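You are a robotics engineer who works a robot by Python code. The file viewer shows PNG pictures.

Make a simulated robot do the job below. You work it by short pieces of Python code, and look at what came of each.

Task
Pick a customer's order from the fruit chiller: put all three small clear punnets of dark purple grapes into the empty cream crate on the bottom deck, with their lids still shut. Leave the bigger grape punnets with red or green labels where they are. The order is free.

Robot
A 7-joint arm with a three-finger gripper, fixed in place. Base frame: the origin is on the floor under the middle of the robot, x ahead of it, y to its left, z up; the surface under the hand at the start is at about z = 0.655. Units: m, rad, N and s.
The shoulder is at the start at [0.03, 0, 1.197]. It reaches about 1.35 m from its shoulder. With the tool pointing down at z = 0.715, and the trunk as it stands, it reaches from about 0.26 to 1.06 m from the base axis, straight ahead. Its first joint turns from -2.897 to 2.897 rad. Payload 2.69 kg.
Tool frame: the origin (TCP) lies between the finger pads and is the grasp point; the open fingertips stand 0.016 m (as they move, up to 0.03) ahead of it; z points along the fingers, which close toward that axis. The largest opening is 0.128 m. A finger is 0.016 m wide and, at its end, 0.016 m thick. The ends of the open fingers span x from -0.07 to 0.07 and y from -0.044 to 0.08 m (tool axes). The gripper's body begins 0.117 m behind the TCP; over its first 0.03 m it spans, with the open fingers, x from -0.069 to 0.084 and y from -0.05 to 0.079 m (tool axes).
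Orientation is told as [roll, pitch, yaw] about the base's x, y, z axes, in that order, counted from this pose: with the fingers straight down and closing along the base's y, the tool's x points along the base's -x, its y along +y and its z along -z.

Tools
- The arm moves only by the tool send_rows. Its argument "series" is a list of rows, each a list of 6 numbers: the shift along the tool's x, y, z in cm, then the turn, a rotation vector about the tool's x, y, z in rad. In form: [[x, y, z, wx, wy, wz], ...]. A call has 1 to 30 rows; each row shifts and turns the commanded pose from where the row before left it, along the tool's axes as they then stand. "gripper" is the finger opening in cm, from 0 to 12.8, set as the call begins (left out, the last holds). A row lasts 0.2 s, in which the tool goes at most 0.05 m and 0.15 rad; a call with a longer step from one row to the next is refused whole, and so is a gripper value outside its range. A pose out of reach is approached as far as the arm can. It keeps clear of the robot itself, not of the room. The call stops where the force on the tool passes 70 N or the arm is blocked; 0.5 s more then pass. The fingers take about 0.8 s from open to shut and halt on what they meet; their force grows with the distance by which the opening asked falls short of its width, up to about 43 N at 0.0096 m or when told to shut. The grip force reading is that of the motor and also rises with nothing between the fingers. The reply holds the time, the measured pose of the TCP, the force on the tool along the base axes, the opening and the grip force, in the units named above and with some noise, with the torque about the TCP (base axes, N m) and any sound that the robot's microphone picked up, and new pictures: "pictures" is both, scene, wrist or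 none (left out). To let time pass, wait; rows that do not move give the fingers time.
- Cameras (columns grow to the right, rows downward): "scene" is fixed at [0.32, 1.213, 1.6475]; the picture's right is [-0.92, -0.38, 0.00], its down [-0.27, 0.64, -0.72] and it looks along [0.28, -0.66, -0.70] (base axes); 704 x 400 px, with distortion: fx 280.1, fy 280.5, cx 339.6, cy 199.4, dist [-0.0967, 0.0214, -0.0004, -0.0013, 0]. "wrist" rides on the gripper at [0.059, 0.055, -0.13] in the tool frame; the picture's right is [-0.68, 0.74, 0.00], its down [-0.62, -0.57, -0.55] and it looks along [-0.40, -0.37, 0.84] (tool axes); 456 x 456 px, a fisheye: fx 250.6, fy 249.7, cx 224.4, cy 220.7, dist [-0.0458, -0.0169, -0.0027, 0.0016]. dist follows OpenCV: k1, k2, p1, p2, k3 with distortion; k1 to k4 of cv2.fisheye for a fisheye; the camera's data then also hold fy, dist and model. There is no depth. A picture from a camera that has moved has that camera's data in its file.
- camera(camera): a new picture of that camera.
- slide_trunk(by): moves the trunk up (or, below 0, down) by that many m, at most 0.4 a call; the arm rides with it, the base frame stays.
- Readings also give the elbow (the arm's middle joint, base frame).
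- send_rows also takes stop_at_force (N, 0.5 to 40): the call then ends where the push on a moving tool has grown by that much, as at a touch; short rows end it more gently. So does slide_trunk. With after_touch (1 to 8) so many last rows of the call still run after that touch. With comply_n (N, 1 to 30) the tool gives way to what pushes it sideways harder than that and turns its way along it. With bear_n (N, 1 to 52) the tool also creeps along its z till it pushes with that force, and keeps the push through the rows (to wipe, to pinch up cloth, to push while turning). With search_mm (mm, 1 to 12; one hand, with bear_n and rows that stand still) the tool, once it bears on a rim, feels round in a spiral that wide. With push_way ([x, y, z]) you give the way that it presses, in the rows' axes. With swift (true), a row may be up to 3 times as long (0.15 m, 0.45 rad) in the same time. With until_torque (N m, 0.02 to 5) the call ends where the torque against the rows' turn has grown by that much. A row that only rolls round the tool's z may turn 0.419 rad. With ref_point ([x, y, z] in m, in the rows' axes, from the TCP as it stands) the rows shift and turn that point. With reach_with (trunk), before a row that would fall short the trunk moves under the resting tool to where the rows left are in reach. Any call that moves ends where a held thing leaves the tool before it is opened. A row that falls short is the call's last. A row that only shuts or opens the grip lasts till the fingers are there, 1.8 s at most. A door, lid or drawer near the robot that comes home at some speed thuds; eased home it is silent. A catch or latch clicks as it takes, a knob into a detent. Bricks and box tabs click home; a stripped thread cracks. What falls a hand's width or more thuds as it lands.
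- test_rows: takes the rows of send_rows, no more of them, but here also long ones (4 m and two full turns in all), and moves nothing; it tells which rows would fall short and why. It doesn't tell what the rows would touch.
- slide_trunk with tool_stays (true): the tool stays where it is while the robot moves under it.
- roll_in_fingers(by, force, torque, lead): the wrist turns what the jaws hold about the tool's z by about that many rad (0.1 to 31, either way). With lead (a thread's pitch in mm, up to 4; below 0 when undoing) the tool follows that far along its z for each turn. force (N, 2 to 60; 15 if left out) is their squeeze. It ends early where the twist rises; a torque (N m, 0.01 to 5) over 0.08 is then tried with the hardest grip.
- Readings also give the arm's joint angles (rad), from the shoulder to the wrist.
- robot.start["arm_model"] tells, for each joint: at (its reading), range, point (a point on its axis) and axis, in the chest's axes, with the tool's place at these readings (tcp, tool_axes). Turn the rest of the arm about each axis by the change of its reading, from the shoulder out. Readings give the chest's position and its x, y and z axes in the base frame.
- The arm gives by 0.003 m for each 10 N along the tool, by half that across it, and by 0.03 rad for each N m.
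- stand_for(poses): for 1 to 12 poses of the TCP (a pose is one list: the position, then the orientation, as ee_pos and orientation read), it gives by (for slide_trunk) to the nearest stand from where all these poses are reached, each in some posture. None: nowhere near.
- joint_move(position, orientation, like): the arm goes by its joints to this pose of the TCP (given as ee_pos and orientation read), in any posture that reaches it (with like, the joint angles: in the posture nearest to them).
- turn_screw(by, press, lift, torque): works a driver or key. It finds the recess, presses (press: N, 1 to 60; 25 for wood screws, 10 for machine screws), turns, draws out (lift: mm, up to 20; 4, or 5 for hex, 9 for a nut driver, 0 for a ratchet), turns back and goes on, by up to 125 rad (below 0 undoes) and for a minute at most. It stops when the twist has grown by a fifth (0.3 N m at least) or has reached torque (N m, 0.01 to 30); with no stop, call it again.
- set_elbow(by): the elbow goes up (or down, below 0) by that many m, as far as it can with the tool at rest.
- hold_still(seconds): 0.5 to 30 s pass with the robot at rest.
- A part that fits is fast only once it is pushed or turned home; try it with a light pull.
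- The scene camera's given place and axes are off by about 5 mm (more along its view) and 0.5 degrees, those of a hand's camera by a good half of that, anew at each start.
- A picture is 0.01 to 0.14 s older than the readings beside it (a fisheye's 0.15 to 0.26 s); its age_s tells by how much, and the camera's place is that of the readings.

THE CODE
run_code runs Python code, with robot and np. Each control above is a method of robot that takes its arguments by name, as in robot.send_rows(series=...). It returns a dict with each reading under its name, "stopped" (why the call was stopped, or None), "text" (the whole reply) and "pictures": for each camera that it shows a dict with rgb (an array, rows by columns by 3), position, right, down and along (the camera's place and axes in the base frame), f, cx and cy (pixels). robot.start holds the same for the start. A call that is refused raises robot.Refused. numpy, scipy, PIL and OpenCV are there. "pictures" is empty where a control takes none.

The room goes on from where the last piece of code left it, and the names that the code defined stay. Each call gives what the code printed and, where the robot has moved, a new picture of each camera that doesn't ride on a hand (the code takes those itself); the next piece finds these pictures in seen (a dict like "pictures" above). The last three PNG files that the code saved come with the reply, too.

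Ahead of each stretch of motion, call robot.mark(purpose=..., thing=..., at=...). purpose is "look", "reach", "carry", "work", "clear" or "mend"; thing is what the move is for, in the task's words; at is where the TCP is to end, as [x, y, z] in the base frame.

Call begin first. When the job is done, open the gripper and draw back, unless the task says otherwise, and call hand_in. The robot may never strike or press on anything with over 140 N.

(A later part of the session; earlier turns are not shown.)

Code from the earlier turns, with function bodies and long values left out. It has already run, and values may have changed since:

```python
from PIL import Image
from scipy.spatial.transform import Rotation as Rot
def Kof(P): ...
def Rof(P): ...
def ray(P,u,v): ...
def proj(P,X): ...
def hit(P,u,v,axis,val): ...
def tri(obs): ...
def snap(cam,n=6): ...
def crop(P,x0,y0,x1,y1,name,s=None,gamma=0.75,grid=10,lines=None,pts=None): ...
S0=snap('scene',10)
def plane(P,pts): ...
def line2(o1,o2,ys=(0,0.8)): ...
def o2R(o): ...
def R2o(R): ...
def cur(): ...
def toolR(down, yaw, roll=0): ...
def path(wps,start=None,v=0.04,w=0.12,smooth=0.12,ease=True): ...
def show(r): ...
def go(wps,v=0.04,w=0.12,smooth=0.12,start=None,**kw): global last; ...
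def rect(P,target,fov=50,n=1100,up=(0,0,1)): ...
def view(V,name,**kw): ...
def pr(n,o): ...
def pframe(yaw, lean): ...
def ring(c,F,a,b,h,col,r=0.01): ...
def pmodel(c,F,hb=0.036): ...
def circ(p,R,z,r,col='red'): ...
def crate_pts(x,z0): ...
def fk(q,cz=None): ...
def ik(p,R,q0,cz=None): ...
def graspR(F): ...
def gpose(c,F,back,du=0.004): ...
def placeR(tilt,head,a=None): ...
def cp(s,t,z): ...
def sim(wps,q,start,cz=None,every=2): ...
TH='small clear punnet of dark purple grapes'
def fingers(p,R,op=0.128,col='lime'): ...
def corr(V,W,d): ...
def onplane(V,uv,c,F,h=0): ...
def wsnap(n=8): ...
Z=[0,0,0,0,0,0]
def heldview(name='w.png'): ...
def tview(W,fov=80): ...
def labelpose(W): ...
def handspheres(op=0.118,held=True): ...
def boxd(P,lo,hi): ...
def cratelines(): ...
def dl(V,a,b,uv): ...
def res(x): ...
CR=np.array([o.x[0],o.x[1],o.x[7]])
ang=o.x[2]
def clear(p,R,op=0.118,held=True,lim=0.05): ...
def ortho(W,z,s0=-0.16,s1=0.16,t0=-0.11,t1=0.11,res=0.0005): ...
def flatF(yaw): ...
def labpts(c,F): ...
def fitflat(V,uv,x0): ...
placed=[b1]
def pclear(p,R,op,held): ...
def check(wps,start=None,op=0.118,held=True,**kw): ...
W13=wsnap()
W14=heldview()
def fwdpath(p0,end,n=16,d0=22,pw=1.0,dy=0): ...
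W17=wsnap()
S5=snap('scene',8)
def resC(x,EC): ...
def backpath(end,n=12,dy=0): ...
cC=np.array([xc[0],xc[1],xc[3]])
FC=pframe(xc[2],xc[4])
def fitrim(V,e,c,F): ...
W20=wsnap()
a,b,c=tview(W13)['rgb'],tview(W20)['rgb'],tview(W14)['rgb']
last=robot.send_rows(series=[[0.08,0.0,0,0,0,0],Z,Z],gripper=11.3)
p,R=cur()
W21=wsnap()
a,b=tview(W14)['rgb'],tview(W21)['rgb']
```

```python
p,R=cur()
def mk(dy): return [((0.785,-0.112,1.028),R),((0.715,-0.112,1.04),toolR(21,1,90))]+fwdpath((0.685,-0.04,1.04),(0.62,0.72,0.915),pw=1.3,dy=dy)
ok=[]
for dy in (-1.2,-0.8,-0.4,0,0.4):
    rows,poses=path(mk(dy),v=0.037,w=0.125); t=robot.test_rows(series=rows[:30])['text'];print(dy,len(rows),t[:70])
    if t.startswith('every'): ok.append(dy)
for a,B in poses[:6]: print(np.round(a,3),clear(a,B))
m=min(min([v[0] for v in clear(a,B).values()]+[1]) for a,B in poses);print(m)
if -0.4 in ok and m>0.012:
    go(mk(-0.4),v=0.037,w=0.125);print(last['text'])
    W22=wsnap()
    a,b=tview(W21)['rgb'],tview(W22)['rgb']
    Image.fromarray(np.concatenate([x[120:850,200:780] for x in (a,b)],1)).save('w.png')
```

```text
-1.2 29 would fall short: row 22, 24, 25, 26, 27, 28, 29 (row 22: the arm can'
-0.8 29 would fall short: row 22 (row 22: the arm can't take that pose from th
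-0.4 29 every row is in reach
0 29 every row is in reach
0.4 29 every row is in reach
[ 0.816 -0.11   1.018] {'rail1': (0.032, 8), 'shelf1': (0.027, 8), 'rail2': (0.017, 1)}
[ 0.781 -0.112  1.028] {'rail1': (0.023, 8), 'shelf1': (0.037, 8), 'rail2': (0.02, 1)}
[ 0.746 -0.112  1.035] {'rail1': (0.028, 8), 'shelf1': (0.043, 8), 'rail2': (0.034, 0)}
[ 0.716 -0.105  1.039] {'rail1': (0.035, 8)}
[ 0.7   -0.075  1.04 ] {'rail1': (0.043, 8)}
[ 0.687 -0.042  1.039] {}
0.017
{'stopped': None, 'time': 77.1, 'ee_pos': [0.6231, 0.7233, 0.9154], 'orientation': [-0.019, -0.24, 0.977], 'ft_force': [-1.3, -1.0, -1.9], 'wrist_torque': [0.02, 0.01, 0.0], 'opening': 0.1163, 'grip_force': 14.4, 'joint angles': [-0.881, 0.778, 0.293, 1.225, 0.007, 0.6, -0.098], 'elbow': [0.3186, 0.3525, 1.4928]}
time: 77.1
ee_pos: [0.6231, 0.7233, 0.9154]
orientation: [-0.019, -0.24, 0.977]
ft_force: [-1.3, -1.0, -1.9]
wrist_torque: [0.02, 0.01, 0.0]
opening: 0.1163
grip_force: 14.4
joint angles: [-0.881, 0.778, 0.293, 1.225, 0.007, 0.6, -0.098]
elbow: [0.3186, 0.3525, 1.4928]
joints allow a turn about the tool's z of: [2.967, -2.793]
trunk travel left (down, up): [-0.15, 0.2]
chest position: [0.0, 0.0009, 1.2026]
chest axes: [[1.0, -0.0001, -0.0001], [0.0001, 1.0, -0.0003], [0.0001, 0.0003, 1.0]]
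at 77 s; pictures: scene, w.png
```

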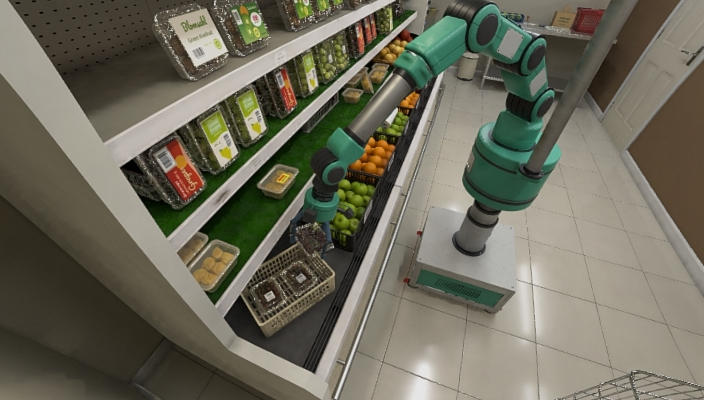

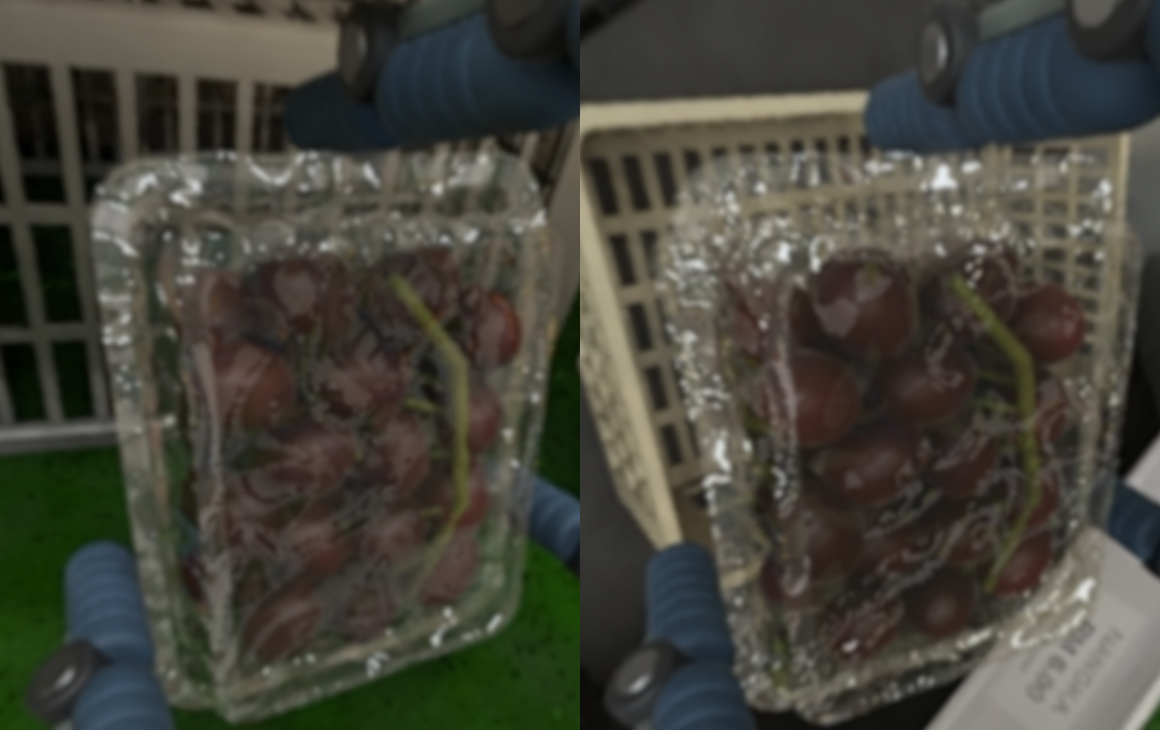

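```python
placed[1]=np.array([-0.059,-0.015,0.691,0.5])
RQ=placeR(5,165)
wd=[(cp(-0.075,0.03,0.86),placeR(9,185)),(cp(-0.066,0.018,0.822),placeR(9,175)),(cp(-0.059,0.0,0.792),placeR(7,165)),(cp(-0.058,-0.008,0.772),RQ)]
rows=check(wd,v=0.02); t=robot.test_rows(series=rows)['text'];print(t,clear(cp(-0.058,-0.009,0.755),placeR(3.5,165),0.128,False))
assert t.startswith('every')
go(wd,v=0.02)
p,R=cur();print(Rot.from_euler('z',-ang).apply(p-CR),clear(p,R))
if not last['stopped']:
    go([(cp(-0.058,-0.009,0.758),placeR(3.5,165)),(cp(-0.058,-0.009,0.738),placeR(3.5,165))],v=0.004,smooth=0,stop_at_force=4)
p,R=cur();print(Rot.from_euler('z',-ang).apply(p-CR),clear(p,R))
W23=wsnap()
view(rect(W23,cp(-0.04,0,0.72),85,up=(np.cos(ang),np.sin(ang),0)),'w.png')
view(rect(snap('scene',6),(0.70,0.80,0.75),24),'s.png')
```

```text
0 [0.626 0.728 0.908] {} [(0.199, 8), (0.159, 8)]
1 [0.631 0.738 0.893] {} [(0.179, 8), (0.143, 8)]
2 [0.636 0.748 0.878] {'rail1': (0.029, 8)} [(0.16, 8), (0.127, 8)]
3 [0.641 0.758 0.863] {'rail1': (0.026, 8)} [(0.14, 8), (0.111, 8)]
4 [0.648 0.762 0.847] {'rail1': (0.028, 1)} [(0.122, 8), (0.094, 8)]
5 [0.655 0.763 0.83 ] {'rail1': (0.023, 1)} [(0.104, 8), (0.076, 8)]
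6 [0.663 0.762 0.813] {'rail1': (0.017, 1), 'crate': (0.023, 0)} [(0.088, 8), (0.059, 8)]
7 [0.673 0.761 0.797] {'rail1': (0.014, 2), 'shelf1': (0.029, 2), 'crate': (0.019, 0)} [(0.074, 8), (0.044, 8)]
8 [0.681 0.759 0.781] {'rail1': (0.015, 2), 'crate': (0.019, 0)} [(0.062, 8), (0.028, 8)]
9 [0.684 0.758 0.772] {'rail1': (0.016, 2), 'crate': (0.019, 0)} [(0.055, 0), (0.02, 8)]
every row is in reach {'rail1': (0.015, 3), 'shelf1': (0.033, 3), 'crate': (0.01, 1)}
{'stopped': None, 'time': 79.6, 'ee_pos': [0.6859, 0.7566, 0.7715], 'orientation': [-0.092, -0.021, 1.073], 'ft_force': [-0.2, 0.0, -2.8], 'wrist_torque': [0.02, 0.03, -0.01], 'opening': 0.1163, 'grip_force': 14.9, 'joint angles': [-0.881, 1.25, 0.143, 0.763, -0.105, 0.949, -0.133], 'elbow': [0.3724, 0.4184, 1.2921]}
[-0.0581 -0.0102  0.1304] {'rail1': (0.015, 2), 'shelf1': (0.03, 2), 'crate': (0.019, 0)}
{'stopped': "stopped in row 10: the force on the tool changed by as much as was asked; the commanded pose now lies on the row's line, as far along as the tool got", 'time': 82.0, 'ee_pos': [0.6842, 0.7565, 0.7448], 'orientation': [-0.058, -0.02, 1.073], 'ft_force': [0.3, -0.1, -1.8], 'wrist_torque': [0.09, 0.03, -0.02], 'opening': 0.1163, 'grip_force': 14.4, 'joint angles': [-0.873, 1.293, 0.14, 0.731, -0.066, 0.948, -0.162], 'elbow': [0.3804, 0.4188, 1.2727]}
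[-0.059  -0.0087  0.1037] {'rail1': (0.017, 3), 'shelf1': (0.035, 3), 'crate': (0.011, 1)}
at 82 s; pictures: scene, w.png, s.png
```

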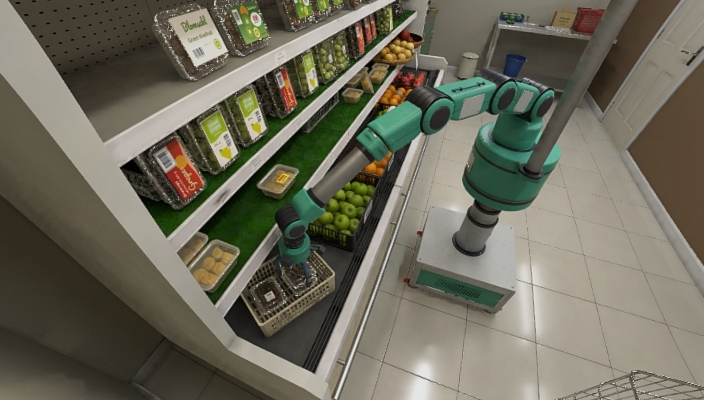

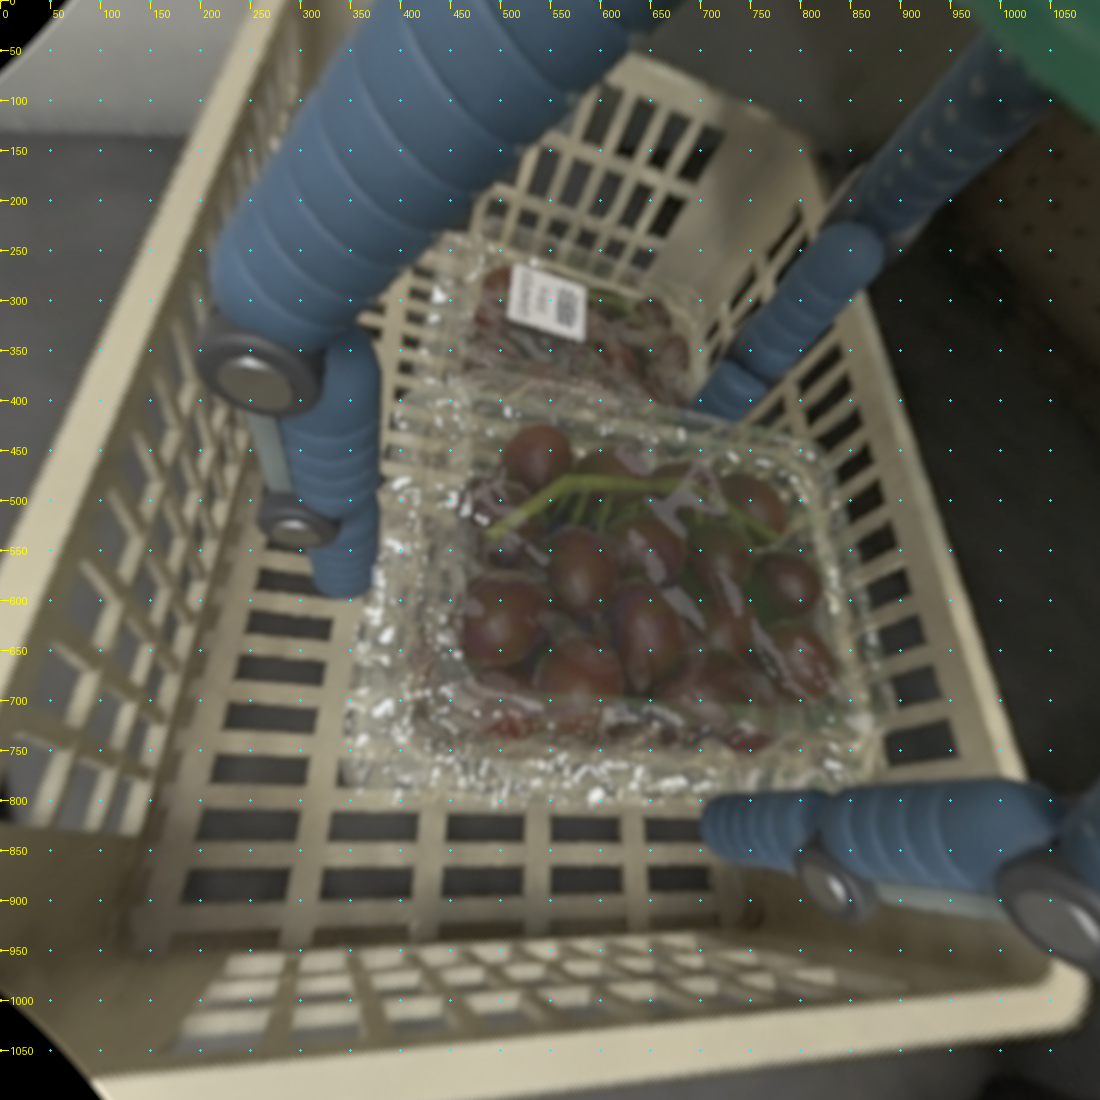

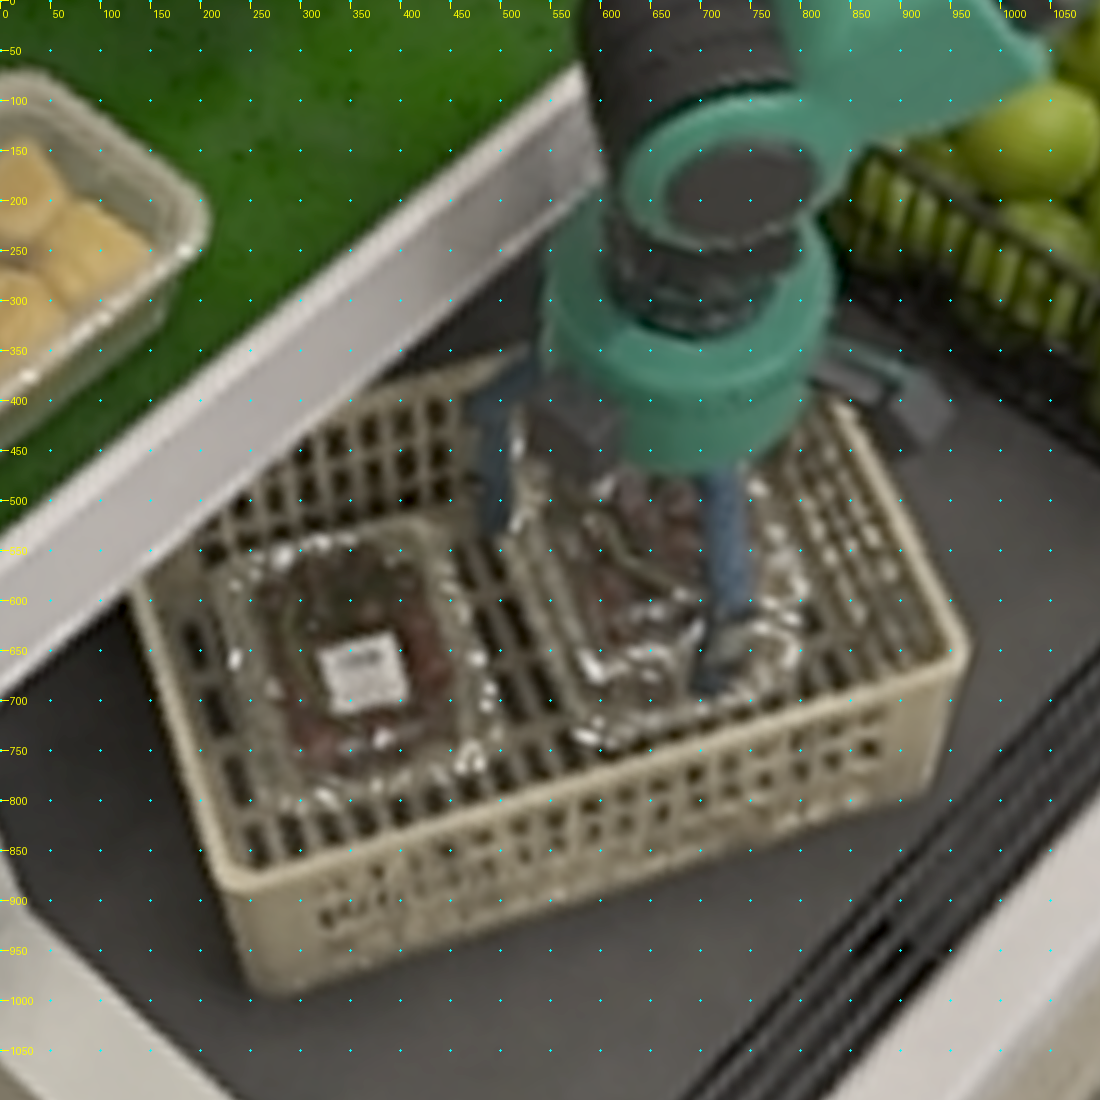

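```python
end=cp(-0.125,0.06,0.94)
robot.mark(purpose='clear',thing=TH,at=list(map(float,end)))
p,R=cur()
out=[(p-R[:,2]*0.028,placeR(5,165)),(cp(-0.060,0.002,0.80),placeR(8,175)),(cp(-0.074,0.022,0.83),placeR(11,200)),(end,placeR(15,225))]
rows=check(out,op=0.128,held=False,v=0.02)
last=robot.send_rows(series=[Z,Z],gripper=12.8);show(last)
if last['opening']>0.126:
    go(out,v=0.02);print(last['text'])
W24=wsnap();V24=rect(W24,cp(0.0,0,0.70),50,up=(np.cos(ang),np.sin(ang),0));view(V24,'w.png')
S6=snap('scene',10);view(rect(S6,(0.71,0.82,0.70),22),'s.png')
a=S0['rgb'].astype(float);b=S6['rgb'].astype(float);b*=a.mean()/b.mean()
Image.fromarray(np.clip(np.abs(a-b)*4,0,255).astype(np.uint8)).resize((1408,800)).save('d.png')
```

```text
0 [0.684 0.757 0.754] {'rail1': (0.018, 3), 'crate': (0.008, 1)} [(0.037, 0), (0.027, 0)]
1 [0.682 0.757 0.772] {'rail1': (0.016, 2), 'crate': (0.013, 0)} [(0.055, 0), (0.042, 0)]
2 [0.677 0.759 0.79 ] {'rail1': (0.012, 2), 'shelf1': (0.026, 2), 'crate': (0.016, 0)} [(0.073, 0), (0.058, 0)]
3 [0.669 0.76  0.806] {'rail1': (0.009, 2), 'shelf1': (0.026, 1), 'crate': (0.018, 0)} [(0.092, 0), (0.075, 0)]
4 [0.658 0.759 0.821] {'rail1': (0.018, 1), 'crate': (0.027, 0)} [(0.111, 0), (0.092, 0)]
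5 [0.647 0.757 0.836] {'rail1': (0.026, 1)} [(0.129, 0), (0.107, 0)]
6 [0.639 0.753 0.852] {} [(0.148, 0), (0.123, 0)]
7 [0.63  0.749 0.868] {} [(0.166, 0), (0.139, 0)]
8 [0.622 0.745 0.884] {} [(0.184, 0), (0.155, 0)]
9 [0.613 0.741 0.9  ] {} [(0.203, 0), (0.172, 0)]
10 [0.605 0.737 0.916] {} [(0.221, 0), (0.188, 0)]
11 [0.596 0.733 0.932] {} [(0.24, 0), (0.205, 0)]
12 [0.592 0.732 0.94 ] {} [(0.249, 0), (0.213, 0)]
{'stopped': None, 'time': 83.0, 'ee_pos': [0.6834, 0.7563, 0.7459], 'orientation': [-0.053, -0.011, 1.073], 'ft_force': [0.6, 0.6, 0.4], 'wrist_torque': [-0.01, -0.02, 0.0], 'opening': 0.1282, 'grip_force': 0.1, 'joint angles': [-0.873, 1.299, 0.134, 0.724, -0.063, 0.962, -0.166], 'elbow': [0.3807, 0.4178, 1.2677]}
{'stopped': None, 'time': 86.1, 'ee_pos': [0.5916, 0.7312, 0.9394], 'orientation': [-0.078, -0.252, 1.079], 'ft_force': [-0.6, -0.1, 0.4], 'wrist_torque': [-0.01, 0.05, -0.01], 'opening': 0.1282, 'grip_force': 0.0, 'joint angles': [-0.929, 0.707, 0.328, 1.262, -0.073, 0.583, -0.086], 'elbow': [0.2936, 0.3486, 1.5133]}
time: 86.1
ee_pos: [0.5916, 0.7312, 0.9394]
orientation: [-0.078, -0.252, 1.079]
ft_force: [-0.6, -0.1, 0.4]
wrist_torque: [-0.01, 0.05, -0.01]
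opening: 0.1282
grip_force: 0.0
joint angles: [-0.929, 0.707, 0.328, 1.262, -0.073, 0.583, -0.086]
elbow: [0.2936, 0.3486, 1.5133]
joints allow a turn about the tool's z of: [2.967, -2.793]
trunk travel left (down, up): [-0.15, 0.2]
chest position: [0.0001, 0.0009, 1.2025]
chest axes: [[1.0, -0.0001, -0.0002], [0.0001, 1.0, -0.0003], [0.0002, 0.0003, 1.0]]
at 86 s; pictures: scene, w.png, s.png, d.png
```

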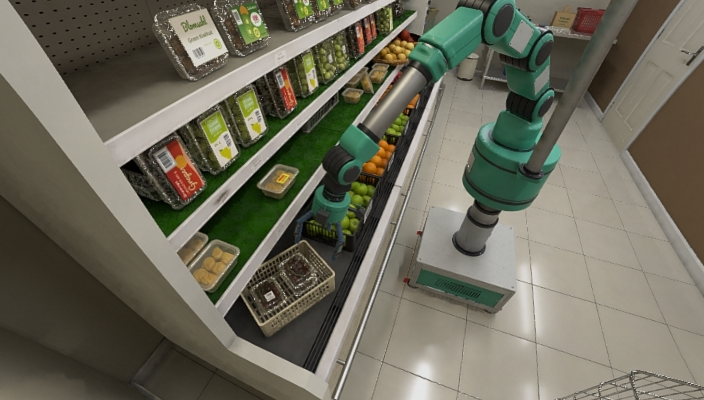

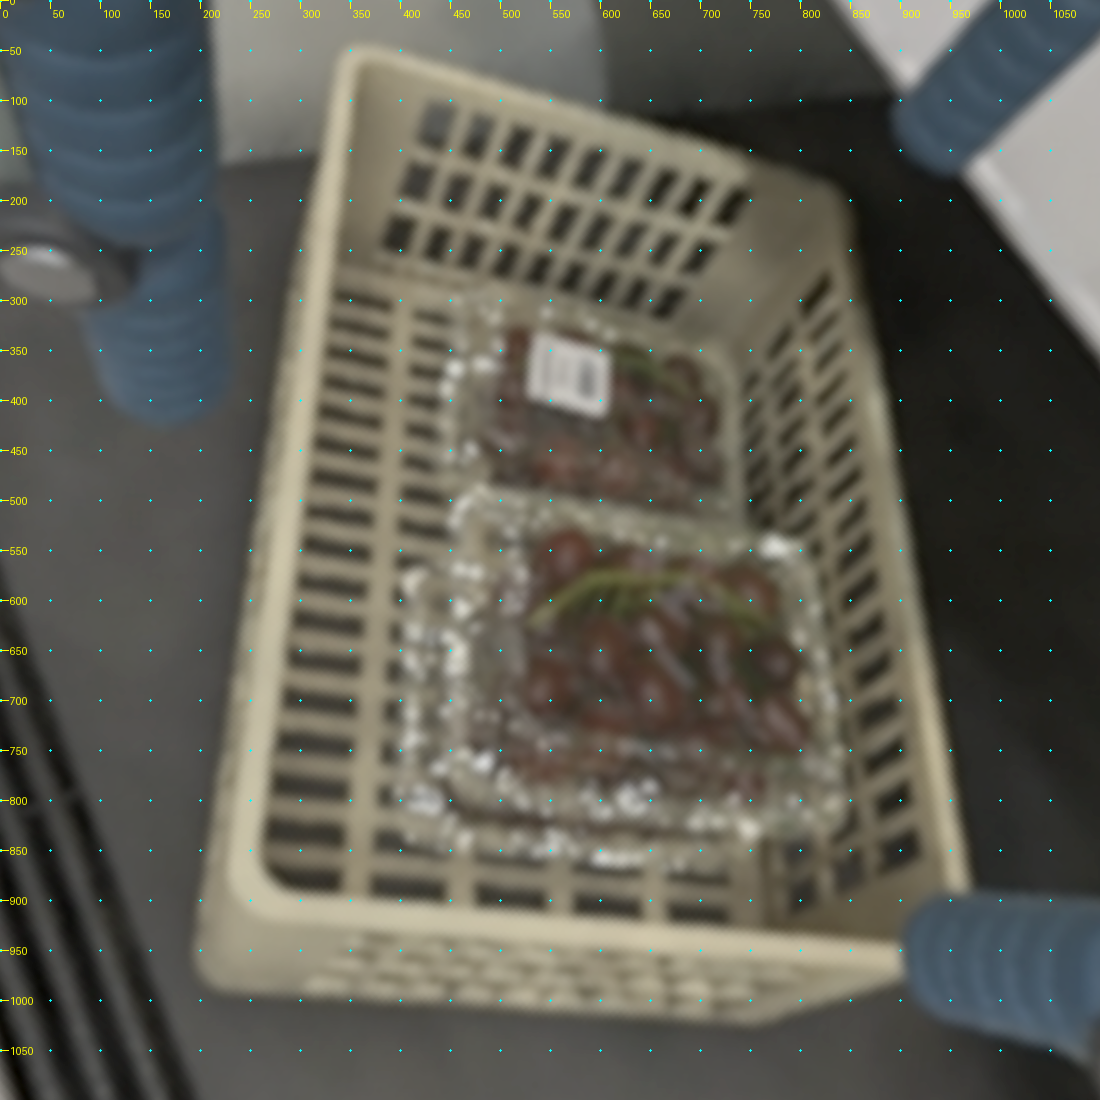

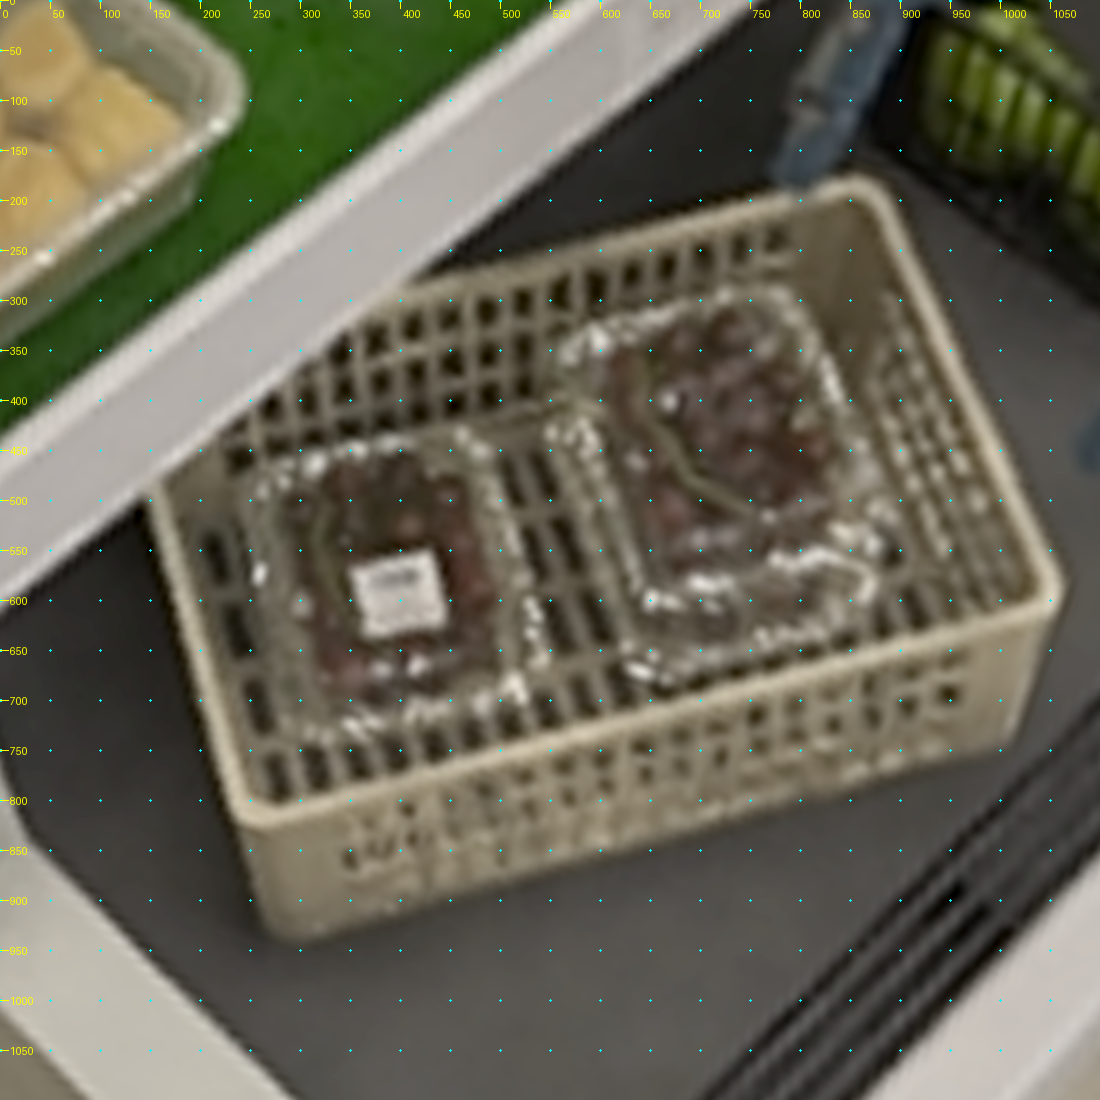

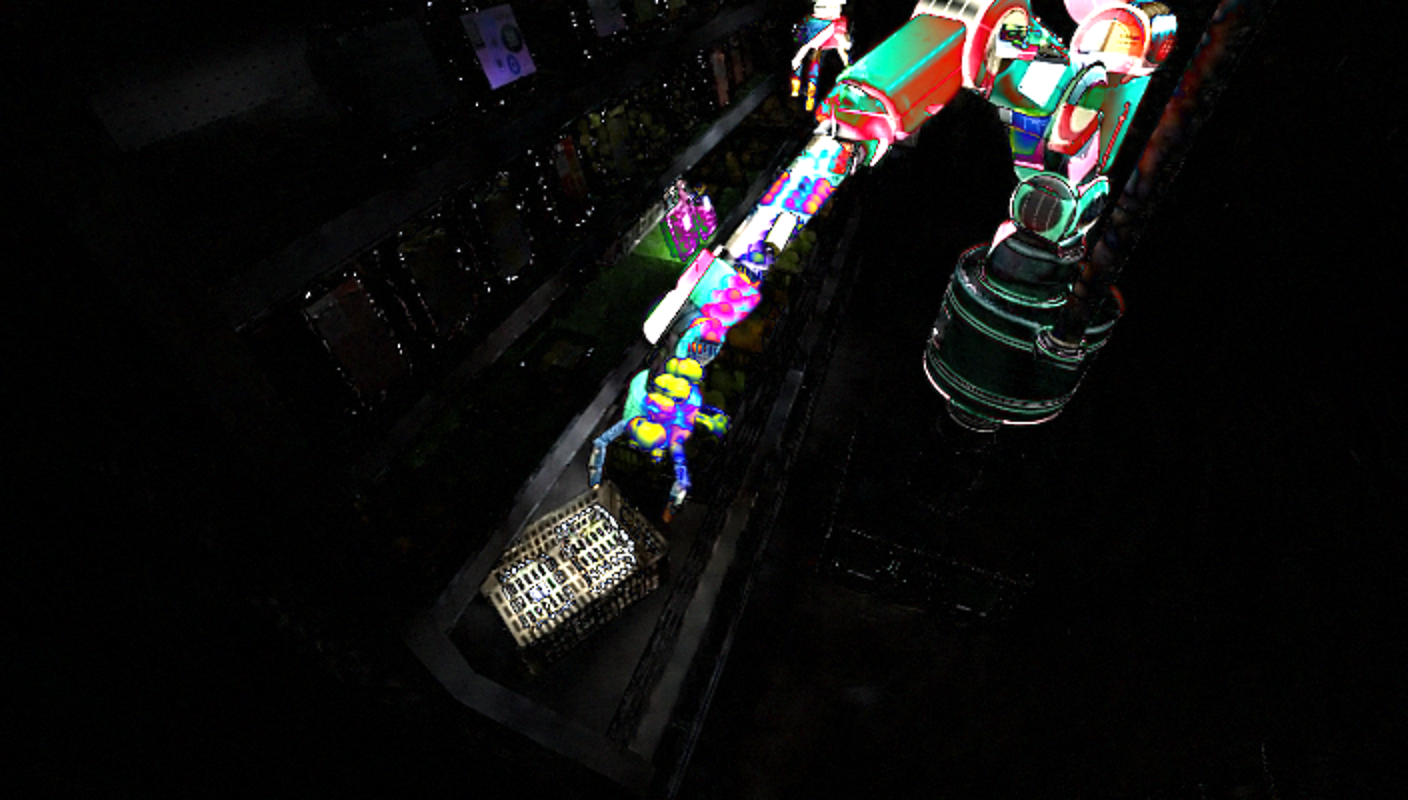

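Request:
hand_in()

```text
Handed in.
```

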